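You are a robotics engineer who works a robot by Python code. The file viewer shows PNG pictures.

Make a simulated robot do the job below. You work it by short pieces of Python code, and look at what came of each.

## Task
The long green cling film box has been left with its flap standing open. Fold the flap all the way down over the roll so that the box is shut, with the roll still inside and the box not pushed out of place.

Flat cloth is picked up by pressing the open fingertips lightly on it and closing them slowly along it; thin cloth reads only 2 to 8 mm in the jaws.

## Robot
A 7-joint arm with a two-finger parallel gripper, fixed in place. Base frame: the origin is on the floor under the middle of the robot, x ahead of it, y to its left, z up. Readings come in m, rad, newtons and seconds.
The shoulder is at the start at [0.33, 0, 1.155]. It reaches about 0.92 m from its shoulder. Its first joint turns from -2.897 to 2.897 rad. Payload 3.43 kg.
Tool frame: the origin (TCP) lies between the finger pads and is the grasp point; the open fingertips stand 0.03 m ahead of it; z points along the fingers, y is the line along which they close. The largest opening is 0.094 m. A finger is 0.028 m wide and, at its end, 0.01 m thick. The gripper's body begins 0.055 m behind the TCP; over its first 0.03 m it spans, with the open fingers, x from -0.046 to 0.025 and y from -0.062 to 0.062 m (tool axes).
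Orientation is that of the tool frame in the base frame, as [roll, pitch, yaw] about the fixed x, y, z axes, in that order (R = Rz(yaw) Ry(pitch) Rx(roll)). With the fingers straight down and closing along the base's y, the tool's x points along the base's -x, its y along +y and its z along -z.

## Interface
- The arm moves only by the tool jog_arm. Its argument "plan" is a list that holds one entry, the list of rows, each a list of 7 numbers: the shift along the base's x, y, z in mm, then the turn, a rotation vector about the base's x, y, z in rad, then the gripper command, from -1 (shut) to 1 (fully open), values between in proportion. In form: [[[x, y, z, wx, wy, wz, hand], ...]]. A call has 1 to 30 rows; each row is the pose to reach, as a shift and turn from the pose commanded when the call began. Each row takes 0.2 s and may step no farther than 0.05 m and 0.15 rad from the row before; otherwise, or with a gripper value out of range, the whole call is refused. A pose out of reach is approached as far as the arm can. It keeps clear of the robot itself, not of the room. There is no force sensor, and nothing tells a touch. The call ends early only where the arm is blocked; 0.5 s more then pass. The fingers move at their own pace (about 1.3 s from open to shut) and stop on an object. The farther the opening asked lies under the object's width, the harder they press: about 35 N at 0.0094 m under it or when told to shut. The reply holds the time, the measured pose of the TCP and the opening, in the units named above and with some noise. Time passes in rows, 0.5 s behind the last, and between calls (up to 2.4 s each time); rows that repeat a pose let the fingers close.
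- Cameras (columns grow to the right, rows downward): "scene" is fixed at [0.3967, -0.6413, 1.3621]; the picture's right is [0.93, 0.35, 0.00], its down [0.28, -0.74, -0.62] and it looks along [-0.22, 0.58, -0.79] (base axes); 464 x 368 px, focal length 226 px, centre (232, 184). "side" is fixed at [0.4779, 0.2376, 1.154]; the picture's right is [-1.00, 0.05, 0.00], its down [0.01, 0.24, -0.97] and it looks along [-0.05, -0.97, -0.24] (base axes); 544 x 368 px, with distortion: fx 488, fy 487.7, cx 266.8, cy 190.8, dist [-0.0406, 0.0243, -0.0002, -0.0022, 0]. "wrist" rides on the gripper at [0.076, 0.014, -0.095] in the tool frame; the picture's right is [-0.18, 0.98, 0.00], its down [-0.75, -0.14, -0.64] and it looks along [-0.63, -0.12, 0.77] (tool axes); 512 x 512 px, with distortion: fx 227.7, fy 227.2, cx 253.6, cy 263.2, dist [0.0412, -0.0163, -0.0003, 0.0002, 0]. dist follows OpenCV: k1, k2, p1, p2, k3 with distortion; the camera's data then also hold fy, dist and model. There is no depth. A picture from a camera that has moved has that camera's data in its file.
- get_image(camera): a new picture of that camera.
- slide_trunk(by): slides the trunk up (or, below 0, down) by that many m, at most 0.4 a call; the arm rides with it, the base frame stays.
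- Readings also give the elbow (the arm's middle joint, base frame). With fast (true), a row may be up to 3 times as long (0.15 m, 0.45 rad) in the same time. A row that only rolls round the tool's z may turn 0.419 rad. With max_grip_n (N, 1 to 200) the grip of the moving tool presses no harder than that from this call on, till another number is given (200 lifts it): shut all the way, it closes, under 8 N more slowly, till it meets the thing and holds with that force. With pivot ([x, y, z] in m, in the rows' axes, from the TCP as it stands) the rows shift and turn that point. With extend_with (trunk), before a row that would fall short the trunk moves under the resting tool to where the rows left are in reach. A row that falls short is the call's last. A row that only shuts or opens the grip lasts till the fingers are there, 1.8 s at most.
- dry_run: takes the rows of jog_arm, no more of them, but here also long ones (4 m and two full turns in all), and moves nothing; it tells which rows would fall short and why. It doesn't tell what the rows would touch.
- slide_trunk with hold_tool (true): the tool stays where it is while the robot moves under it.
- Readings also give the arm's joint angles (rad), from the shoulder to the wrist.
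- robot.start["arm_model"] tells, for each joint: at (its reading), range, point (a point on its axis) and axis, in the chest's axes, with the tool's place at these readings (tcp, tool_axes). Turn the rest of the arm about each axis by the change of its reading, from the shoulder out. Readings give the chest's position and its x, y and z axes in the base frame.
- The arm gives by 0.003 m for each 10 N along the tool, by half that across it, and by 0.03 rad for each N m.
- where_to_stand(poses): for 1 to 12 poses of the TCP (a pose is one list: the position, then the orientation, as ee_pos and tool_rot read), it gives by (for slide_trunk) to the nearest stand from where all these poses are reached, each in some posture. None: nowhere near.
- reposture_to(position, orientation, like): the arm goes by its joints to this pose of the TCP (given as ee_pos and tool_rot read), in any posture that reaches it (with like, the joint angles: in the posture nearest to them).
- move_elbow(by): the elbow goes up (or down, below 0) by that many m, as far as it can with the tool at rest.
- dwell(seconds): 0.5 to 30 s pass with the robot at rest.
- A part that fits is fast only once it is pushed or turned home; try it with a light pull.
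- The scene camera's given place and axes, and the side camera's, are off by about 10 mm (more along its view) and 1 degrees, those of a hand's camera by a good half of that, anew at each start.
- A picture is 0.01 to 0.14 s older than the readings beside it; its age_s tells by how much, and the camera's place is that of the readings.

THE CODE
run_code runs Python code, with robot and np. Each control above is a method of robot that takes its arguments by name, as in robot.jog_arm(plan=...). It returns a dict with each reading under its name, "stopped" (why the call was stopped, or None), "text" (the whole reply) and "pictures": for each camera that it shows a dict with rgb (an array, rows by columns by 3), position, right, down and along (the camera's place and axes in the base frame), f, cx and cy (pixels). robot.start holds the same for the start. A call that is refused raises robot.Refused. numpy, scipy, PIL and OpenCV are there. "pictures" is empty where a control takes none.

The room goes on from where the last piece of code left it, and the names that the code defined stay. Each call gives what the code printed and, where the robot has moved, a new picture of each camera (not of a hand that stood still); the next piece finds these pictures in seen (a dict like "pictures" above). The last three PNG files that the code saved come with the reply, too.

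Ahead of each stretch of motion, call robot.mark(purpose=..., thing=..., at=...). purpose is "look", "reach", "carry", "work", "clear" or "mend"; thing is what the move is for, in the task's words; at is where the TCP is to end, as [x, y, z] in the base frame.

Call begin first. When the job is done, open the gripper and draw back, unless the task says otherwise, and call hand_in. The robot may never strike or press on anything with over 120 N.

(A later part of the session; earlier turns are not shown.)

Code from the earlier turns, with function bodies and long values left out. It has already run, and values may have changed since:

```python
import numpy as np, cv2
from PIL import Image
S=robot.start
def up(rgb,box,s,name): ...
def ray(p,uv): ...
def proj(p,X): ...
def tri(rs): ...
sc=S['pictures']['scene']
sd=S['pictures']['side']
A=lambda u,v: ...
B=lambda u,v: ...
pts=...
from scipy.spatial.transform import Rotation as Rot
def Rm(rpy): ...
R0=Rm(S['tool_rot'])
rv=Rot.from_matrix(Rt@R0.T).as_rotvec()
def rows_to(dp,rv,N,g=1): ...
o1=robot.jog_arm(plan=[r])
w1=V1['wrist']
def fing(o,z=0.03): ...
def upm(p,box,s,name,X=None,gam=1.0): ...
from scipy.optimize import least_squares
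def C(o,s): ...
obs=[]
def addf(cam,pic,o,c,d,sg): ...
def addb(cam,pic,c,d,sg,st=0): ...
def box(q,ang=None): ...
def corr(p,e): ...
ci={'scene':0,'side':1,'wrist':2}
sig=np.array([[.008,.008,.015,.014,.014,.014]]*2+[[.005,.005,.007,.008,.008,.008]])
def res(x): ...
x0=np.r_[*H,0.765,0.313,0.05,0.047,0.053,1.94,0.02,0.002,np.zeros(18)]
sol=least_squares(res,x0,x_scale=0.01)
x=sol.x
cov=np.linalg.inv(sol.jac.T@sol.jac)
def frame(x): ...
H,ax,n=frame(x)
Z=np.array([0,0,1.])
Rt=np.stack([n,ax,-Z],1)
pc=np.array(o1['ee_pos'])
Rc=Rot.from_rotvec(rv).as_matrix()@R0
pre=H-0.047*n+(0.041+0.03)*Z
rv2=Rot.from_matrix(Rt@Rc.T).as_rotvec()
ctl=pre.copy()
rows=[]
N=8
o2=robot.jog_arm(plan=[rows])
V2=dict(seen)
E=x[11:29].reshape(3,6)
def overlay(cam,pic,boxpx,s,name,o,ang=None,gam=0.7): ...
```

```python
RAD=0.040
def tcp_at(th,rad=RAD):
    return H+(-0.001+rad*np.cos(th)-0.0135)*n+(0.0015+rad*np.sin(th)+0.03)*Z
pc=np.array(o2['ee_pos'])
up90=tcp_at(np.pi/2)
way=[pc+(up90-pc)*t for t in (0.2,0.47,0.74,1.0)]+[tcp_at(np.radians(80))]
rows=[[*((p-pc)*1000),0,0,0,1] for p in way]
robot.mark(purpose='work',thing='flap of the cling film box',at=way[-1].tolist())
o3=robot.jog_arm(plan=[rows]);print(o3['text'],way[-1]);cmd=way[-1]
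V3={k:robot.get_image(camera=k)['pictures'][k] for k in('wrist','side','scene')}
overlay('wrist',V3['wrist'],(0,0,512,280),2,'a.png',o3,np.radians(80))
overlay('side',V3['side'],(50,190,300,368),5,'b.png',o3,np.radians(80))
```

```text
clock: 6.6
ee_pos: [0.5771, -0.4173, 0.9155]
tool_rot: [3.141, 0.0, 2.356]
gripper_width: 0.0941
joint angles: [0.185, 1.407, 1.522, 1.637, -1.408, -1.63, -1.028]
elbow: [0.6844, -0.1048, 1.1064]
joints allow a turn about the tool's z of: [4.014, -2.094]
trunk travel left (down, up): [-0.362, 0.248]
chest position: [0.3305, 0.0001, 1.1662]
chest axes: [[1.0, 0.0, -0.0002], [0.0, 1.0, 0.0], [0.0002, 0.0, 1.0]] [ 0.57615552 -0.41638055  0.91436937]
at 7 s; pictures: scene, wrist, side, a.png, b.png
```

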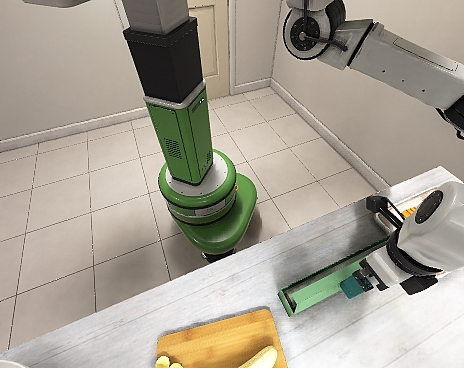

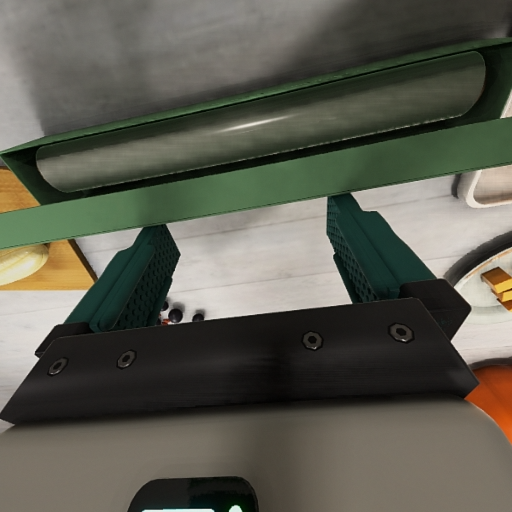

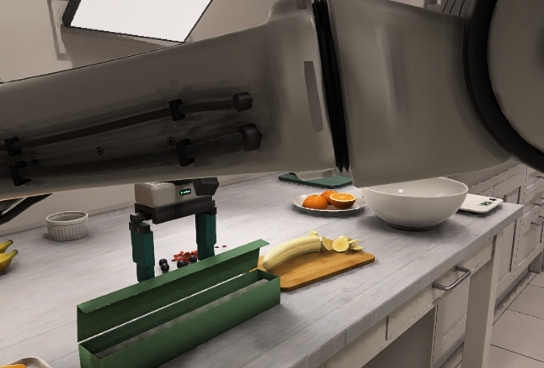

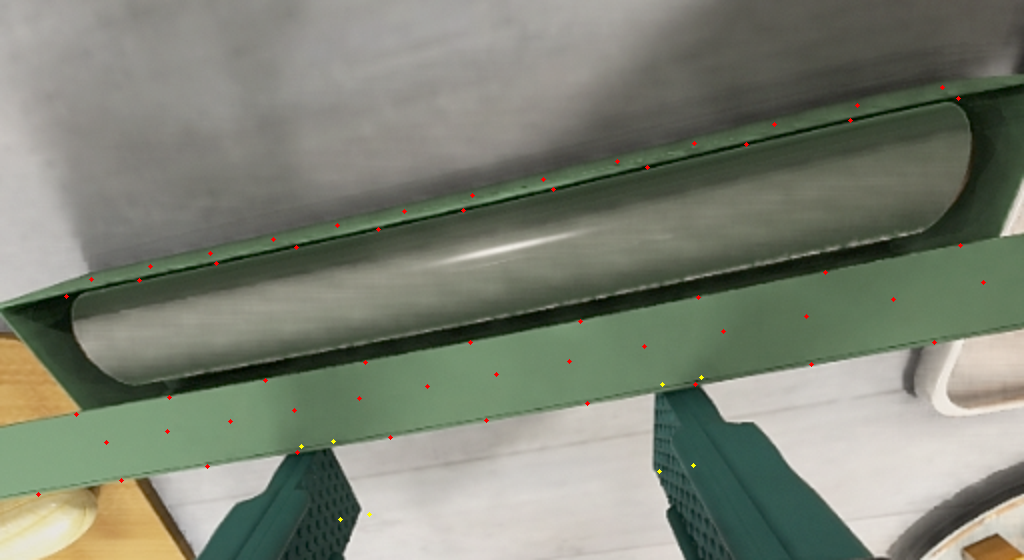

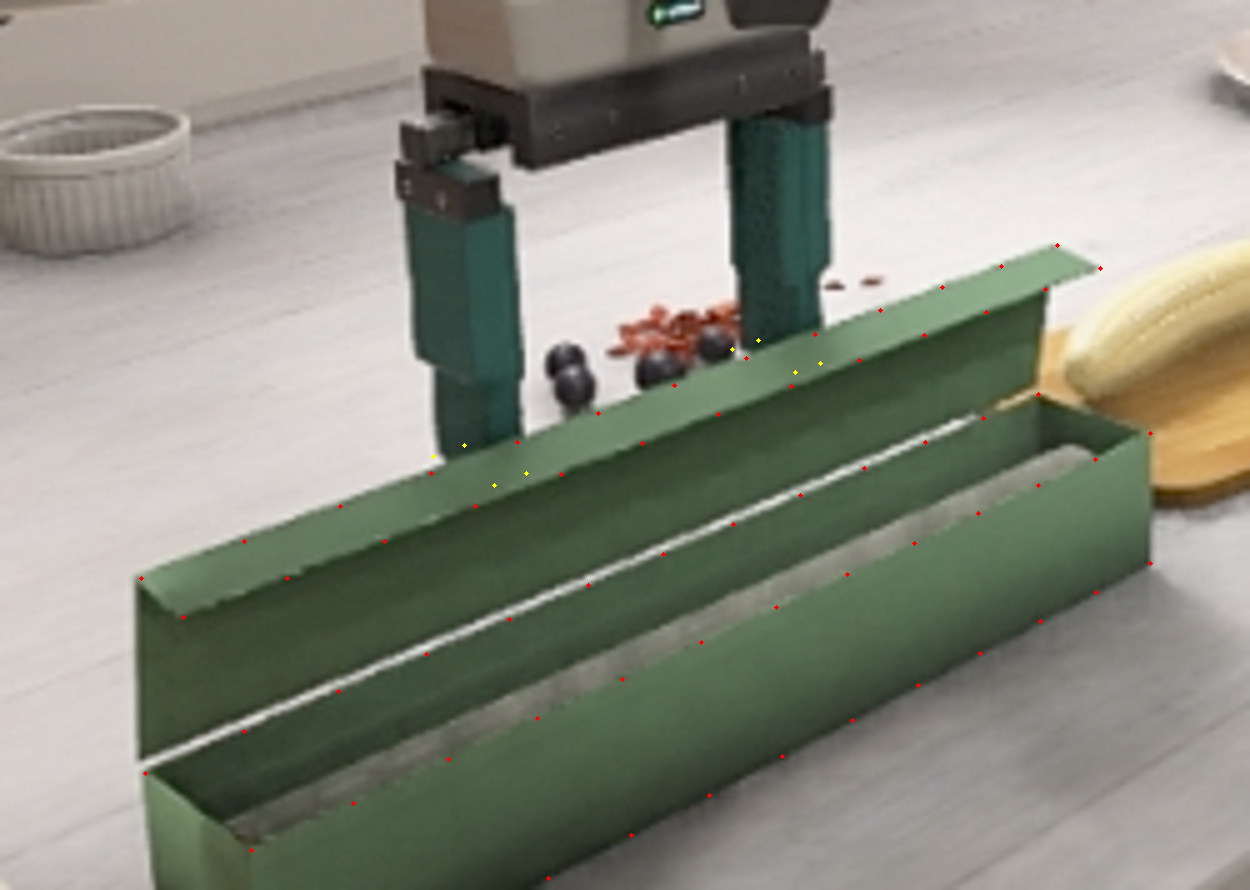

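```python
pc=np.array([0.5770,-0.4175,0.9151])
way=[tcp_at(np.radians(a)) for a in (72,62,51,40,30,21,13,7,3,0)]
rows=[[*((p-pc)*1000),0,0,0,1] for p in way]
robot.mark(purpose='work',thing='flap of the cling film box',at=way[-1].tolist())
o4=robot.jog_arm(plan=[rows]);print(o4['text'],way[-1]);cmd=way[-1]
V4={k:robot.get_image(camera=k)['pictures'][k] for k in('wrist','side','scene')}
overlay('wrist',V4['wrist'],(0,60,512,340),3,'a.png',o4,0)
overlay('side',V4['side'],(50,190,300,368),5,'b.png',o4,0)
overlay('scene',V4['scene'],(270,220,440,340),7,'c.png',o4,0)
```

```text
clock: 8.8
ee_pos: [0.553, -0.3927, 0.8768]
tool_rot: [-3.14, 0.0, 2.356]
gripper_width: 0.0941
joint angles: [0.143, 1.344, 1.59, 1.744, -1.344, -1.592, -1.101]
elbow: [0.6828, -0.0896, 1.0842]
joints allow a turn about the tool's z of: [4.014, -2.094]
trunk travel left (down, up): [-0.362, 0.248]
chest position: [0.3304, 0.0002, 1.1685]
chest axes: [[1.0, 0.0001, -0.0001], [-0.0001, 1.0, -0.0001], [0.0001, 0.0001, 1.0]] [ 0.55282946 -0.39296119  0.87497706]
at 9 s; pictures: scene, wrist, side, a.png, b.png, c.png
```

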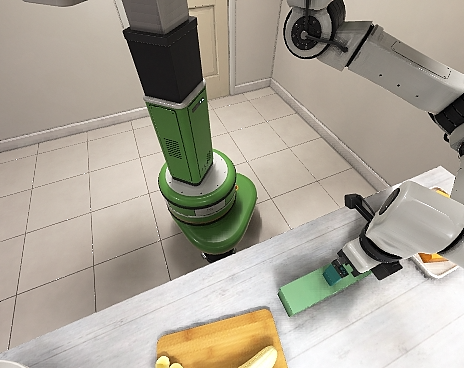

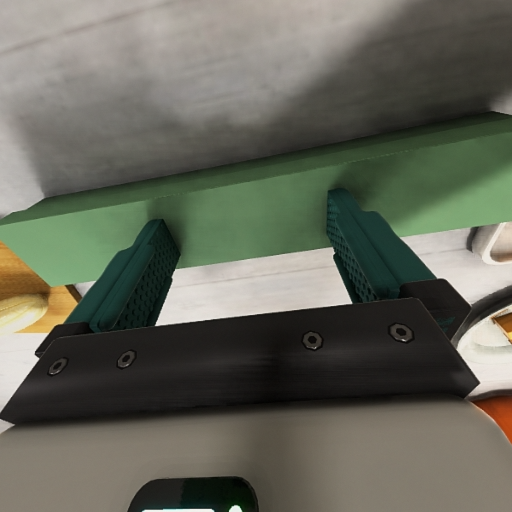

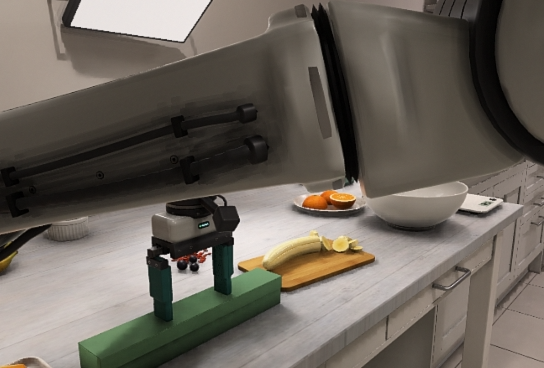

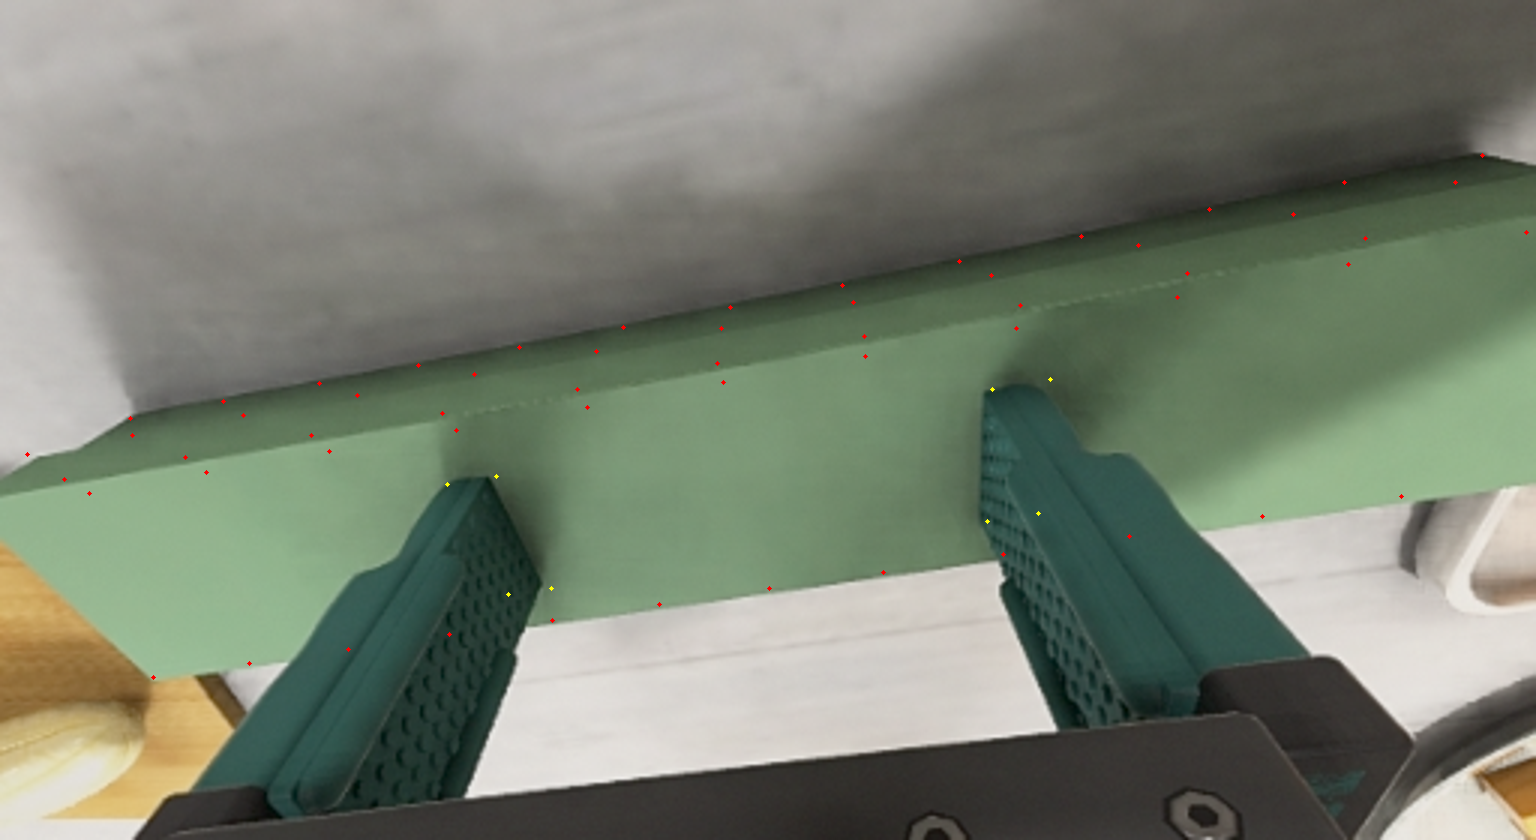

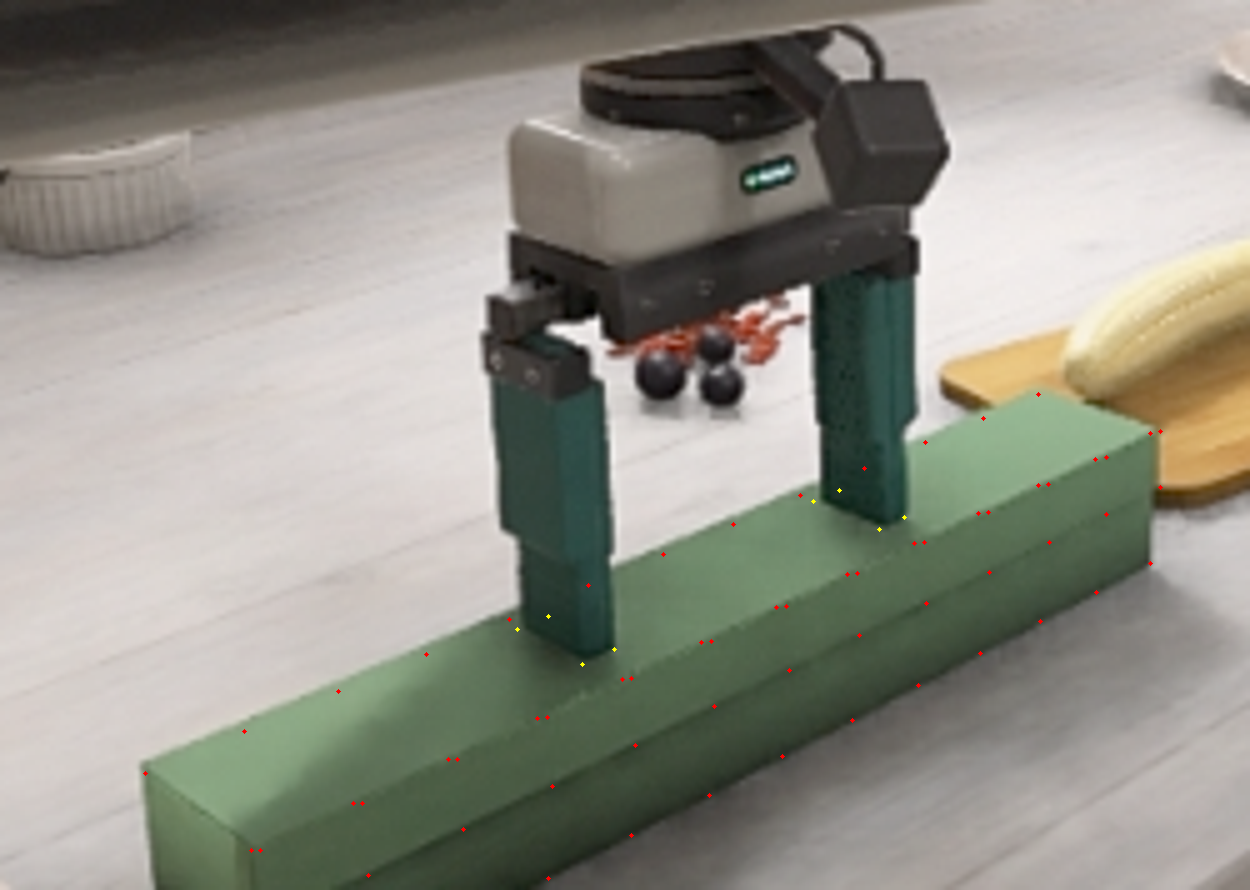

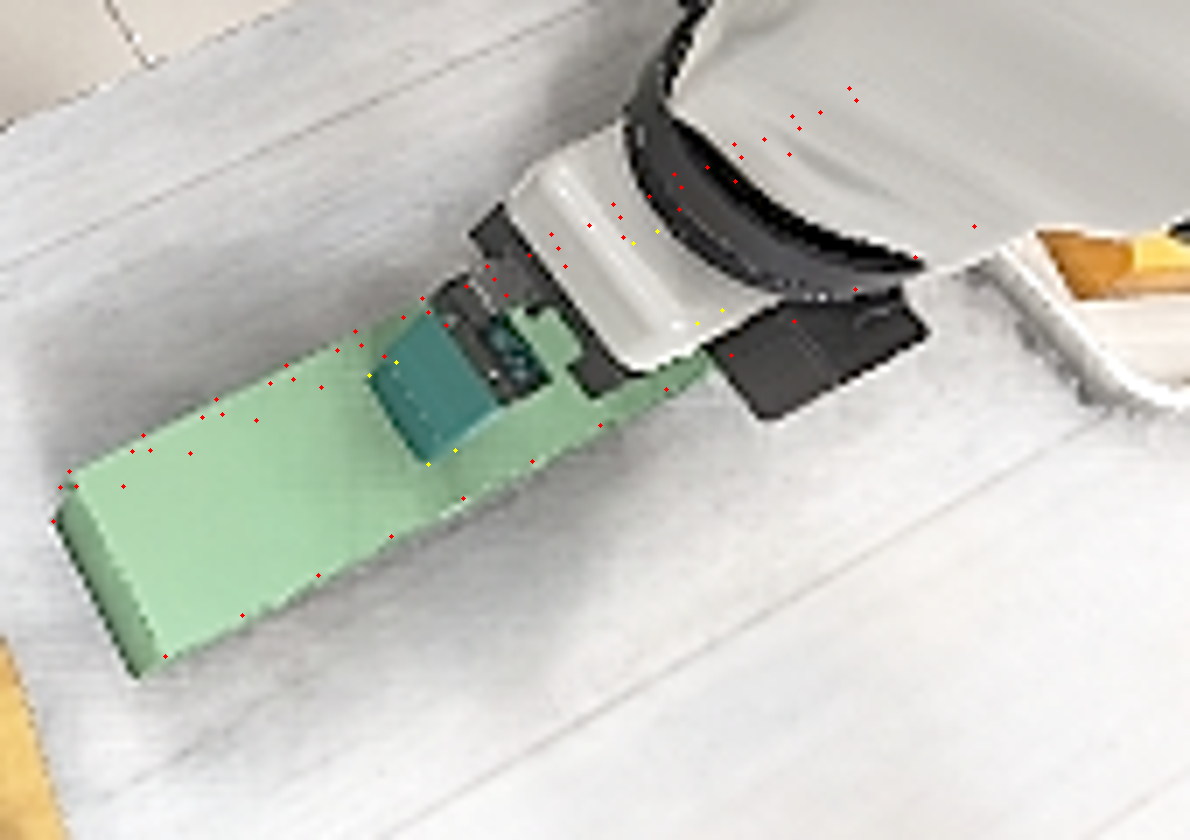

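```python
ims=[robot.get_image(camera='side') for _ in range(6)]
print([i['ee_pos'] for i in ims if 'ee_pos' in i])
pic=dict(ims[0]['pictures']['side']);pic['rgb']=np.mean([i['pictures']['side']['rgb'] for i in ims],0)
closed=pic
upm(pic,(70,325,130,368),18,'a.png',None,0.55)
upm(pic,(235,258,295,315),16,'b.png',None,0.55)
```

```text
[]
at 9 s; pictures: a.png, b.png
```

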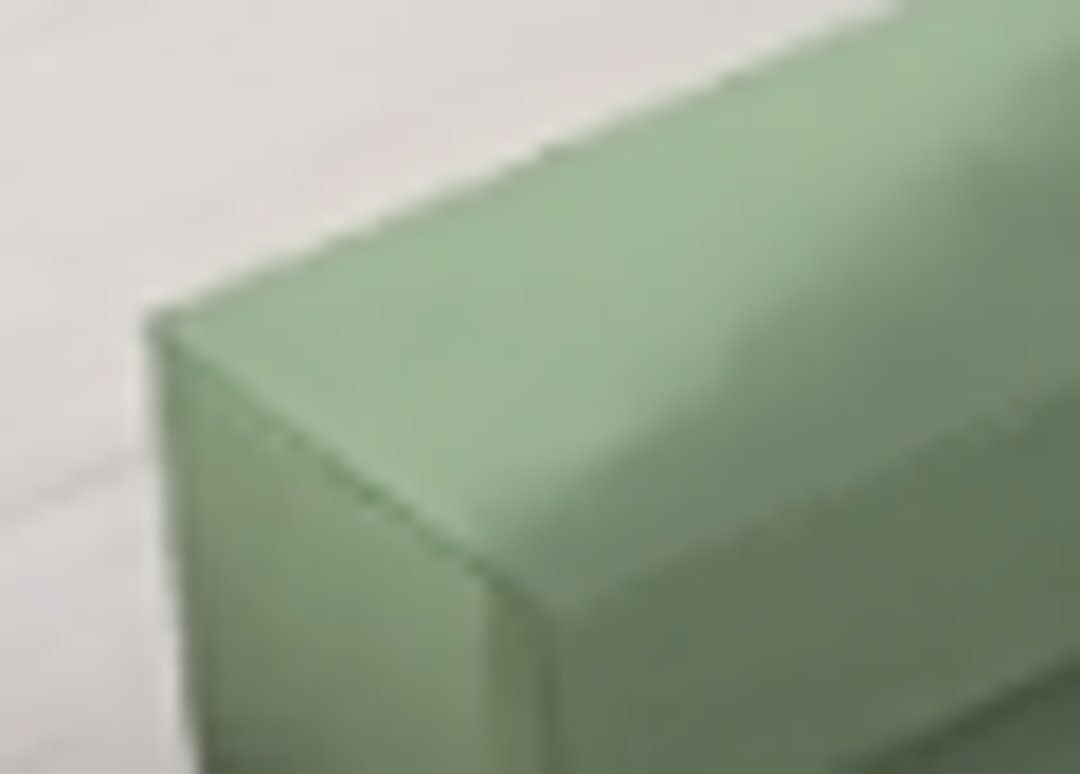

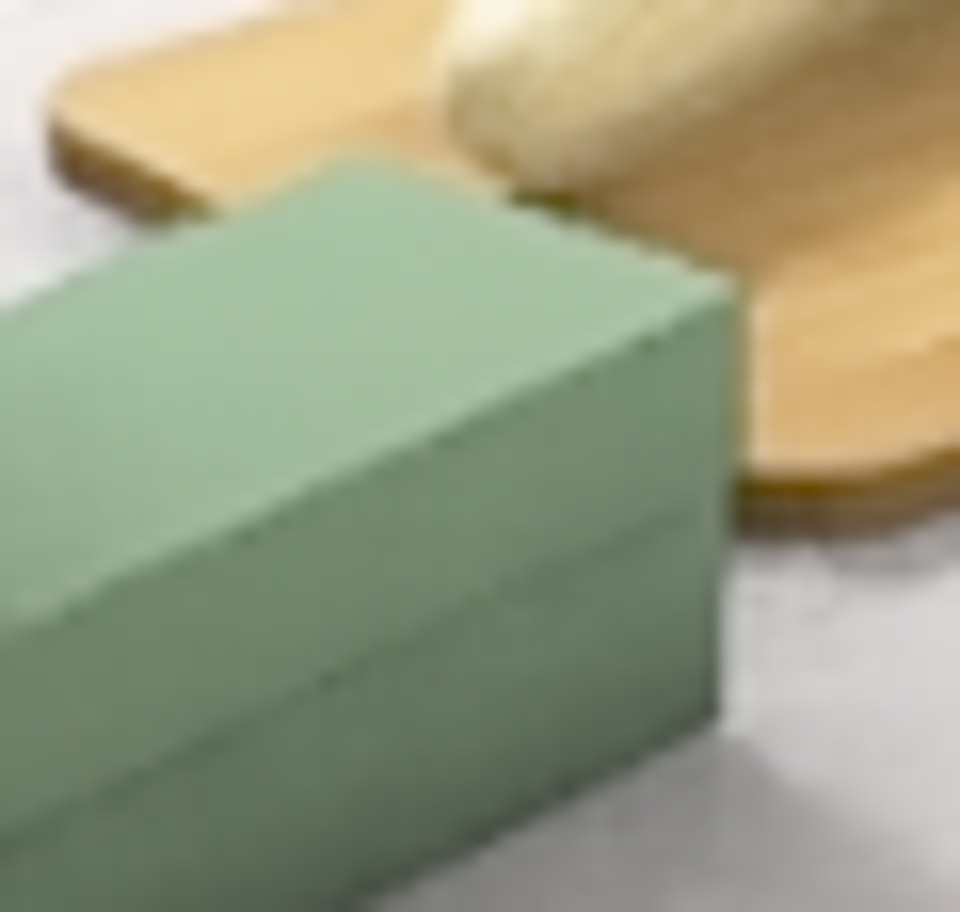

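```python
dz=[4,16,38,65,92,112,120]
way=[cmd+Z*d/1000+n*0.02*(d/120)**2 for d in dz]
robot.mark(purpose='clear',thing='cling film box',at=way[-1].tolist())
o5=robot.jog_arm(plan=[[[*((p-cmd)*1000),0,0,0,1] for p in way]]);print(o5['text'])
ims=[robot.get_image(camera='side') for _ in range(6)]
pic=dict(ims[0]['pictures']['side']);pic['rgb']=np.mean([i['pictures']['side']['rgb'] for i in ims],0)
upm(pic,(70,325,130,368),18,'a.png',None,0.55)
overlay('side',pic,(50,190,300,368),5,'b.png',o5,0)
overlay('wrist',robot.get_image(camera='wrist')['pictures']['wrist'],(0,60,512,340),3,'c.png',o5,0)
```

```text
clock: 10.6
ee_pos: [0.5394, -0.3768, 0.9963]
tool_rot: [-3.14, 0.0, 2.356]
gripper_width: 0.0941
joint angles: [0.145, 1.517, 1.419, 1.838, -1.557, -1.731, -1.192]
elbow: [0.6893, -0.0929, 1.1522]
joints allow a turn about the tool's z of: [4.189, -1.745]
trunk travel left (down, up): [-0.362, 0.248]
chest position: [0.3302, -0.0002, 1.164]
chest axes: [[1.0, 0.0, -0.0002], [0.0, 1.0, 0.0001], [0.0002, -0.0001, 1.0]]
at 11 s; pictures: scene, wrist, side, a.png, b.png, c.png
```

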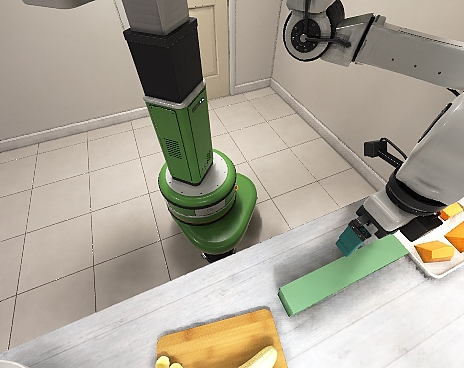

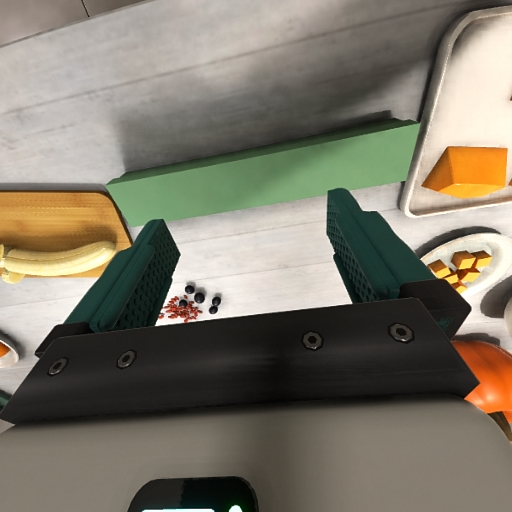

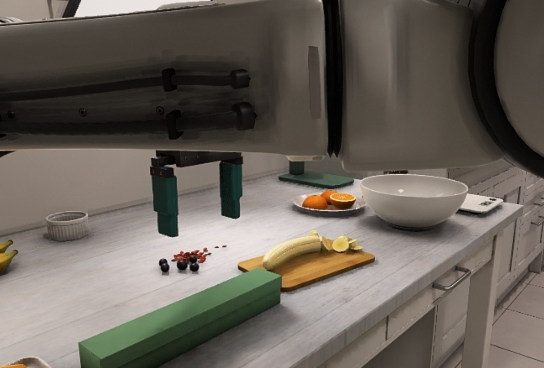

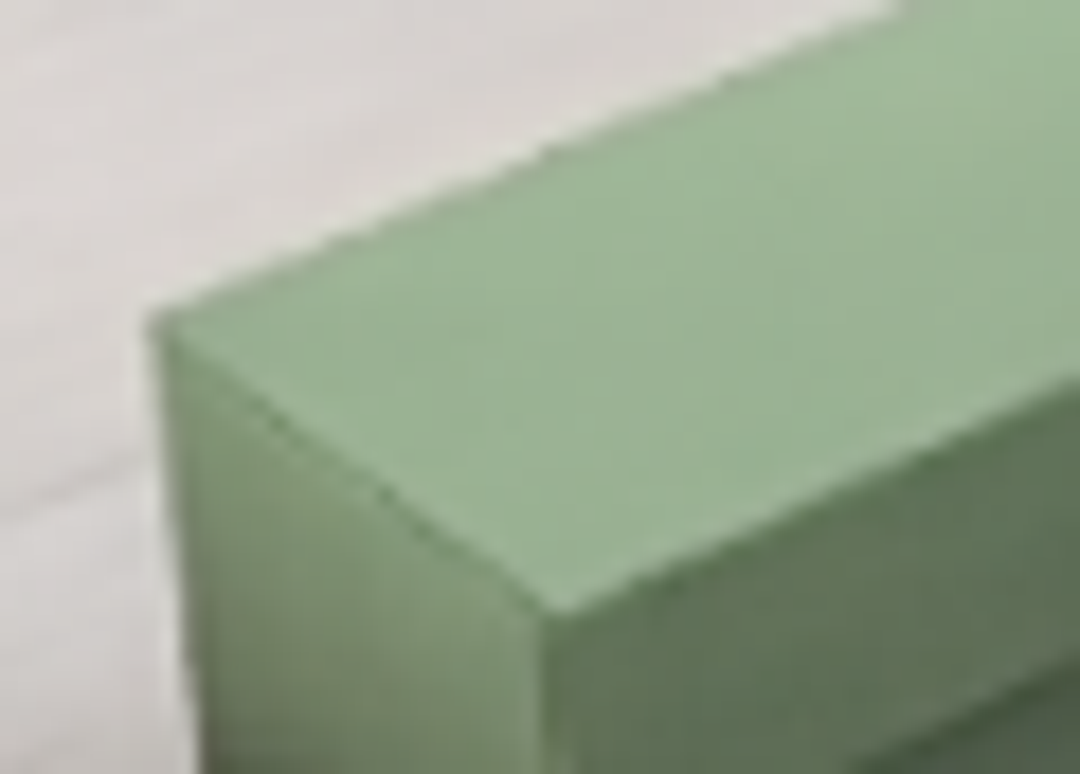

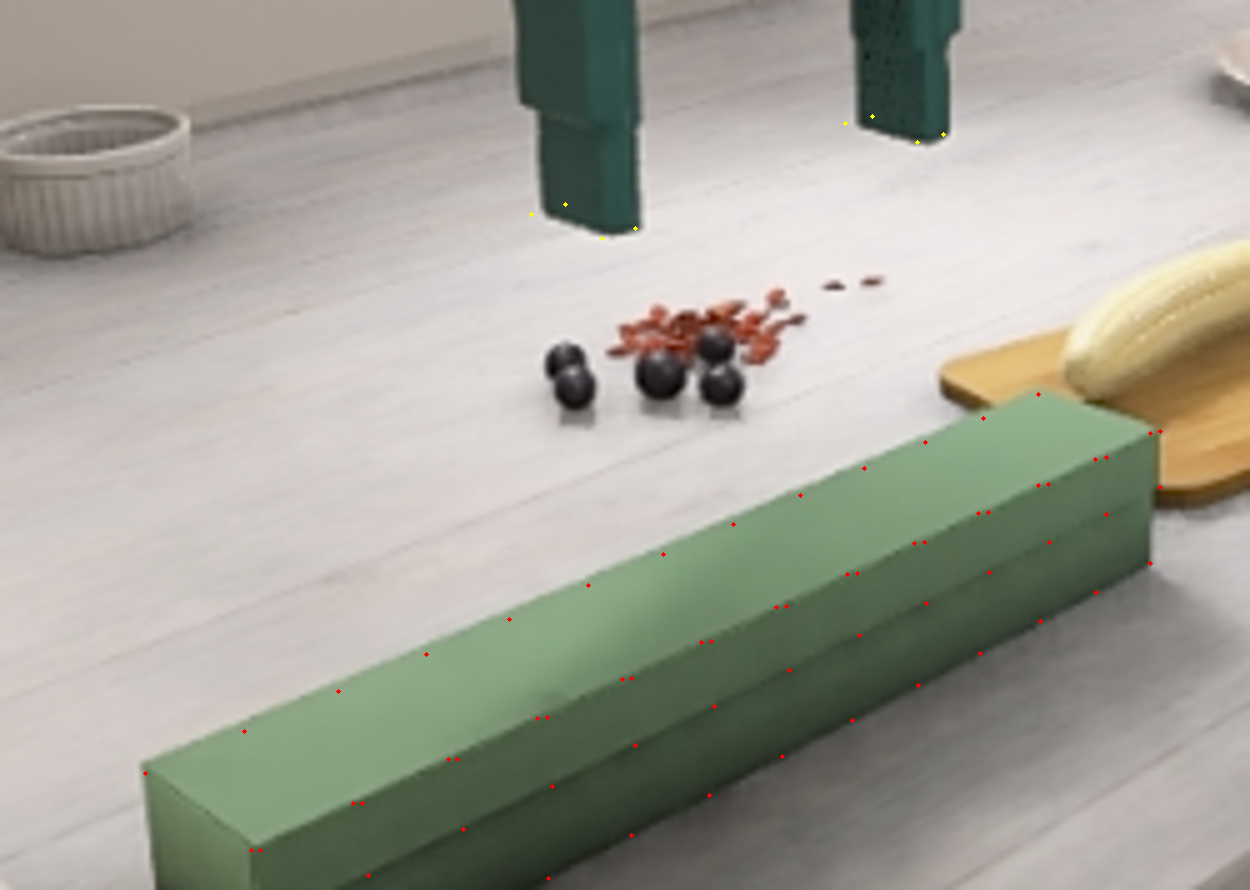

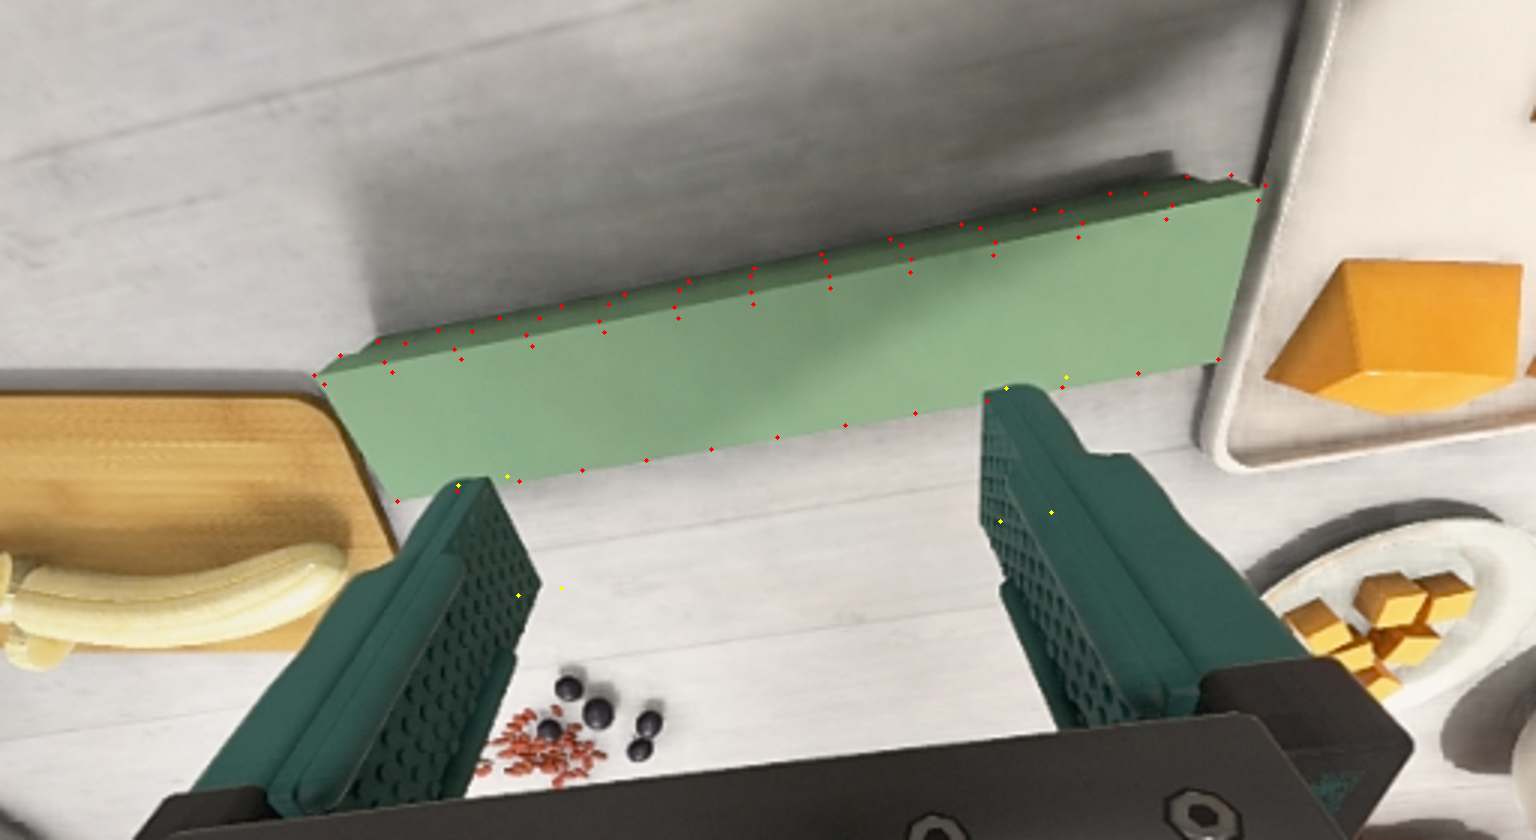

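Request:
hand_in()

```text
Handed in.
```

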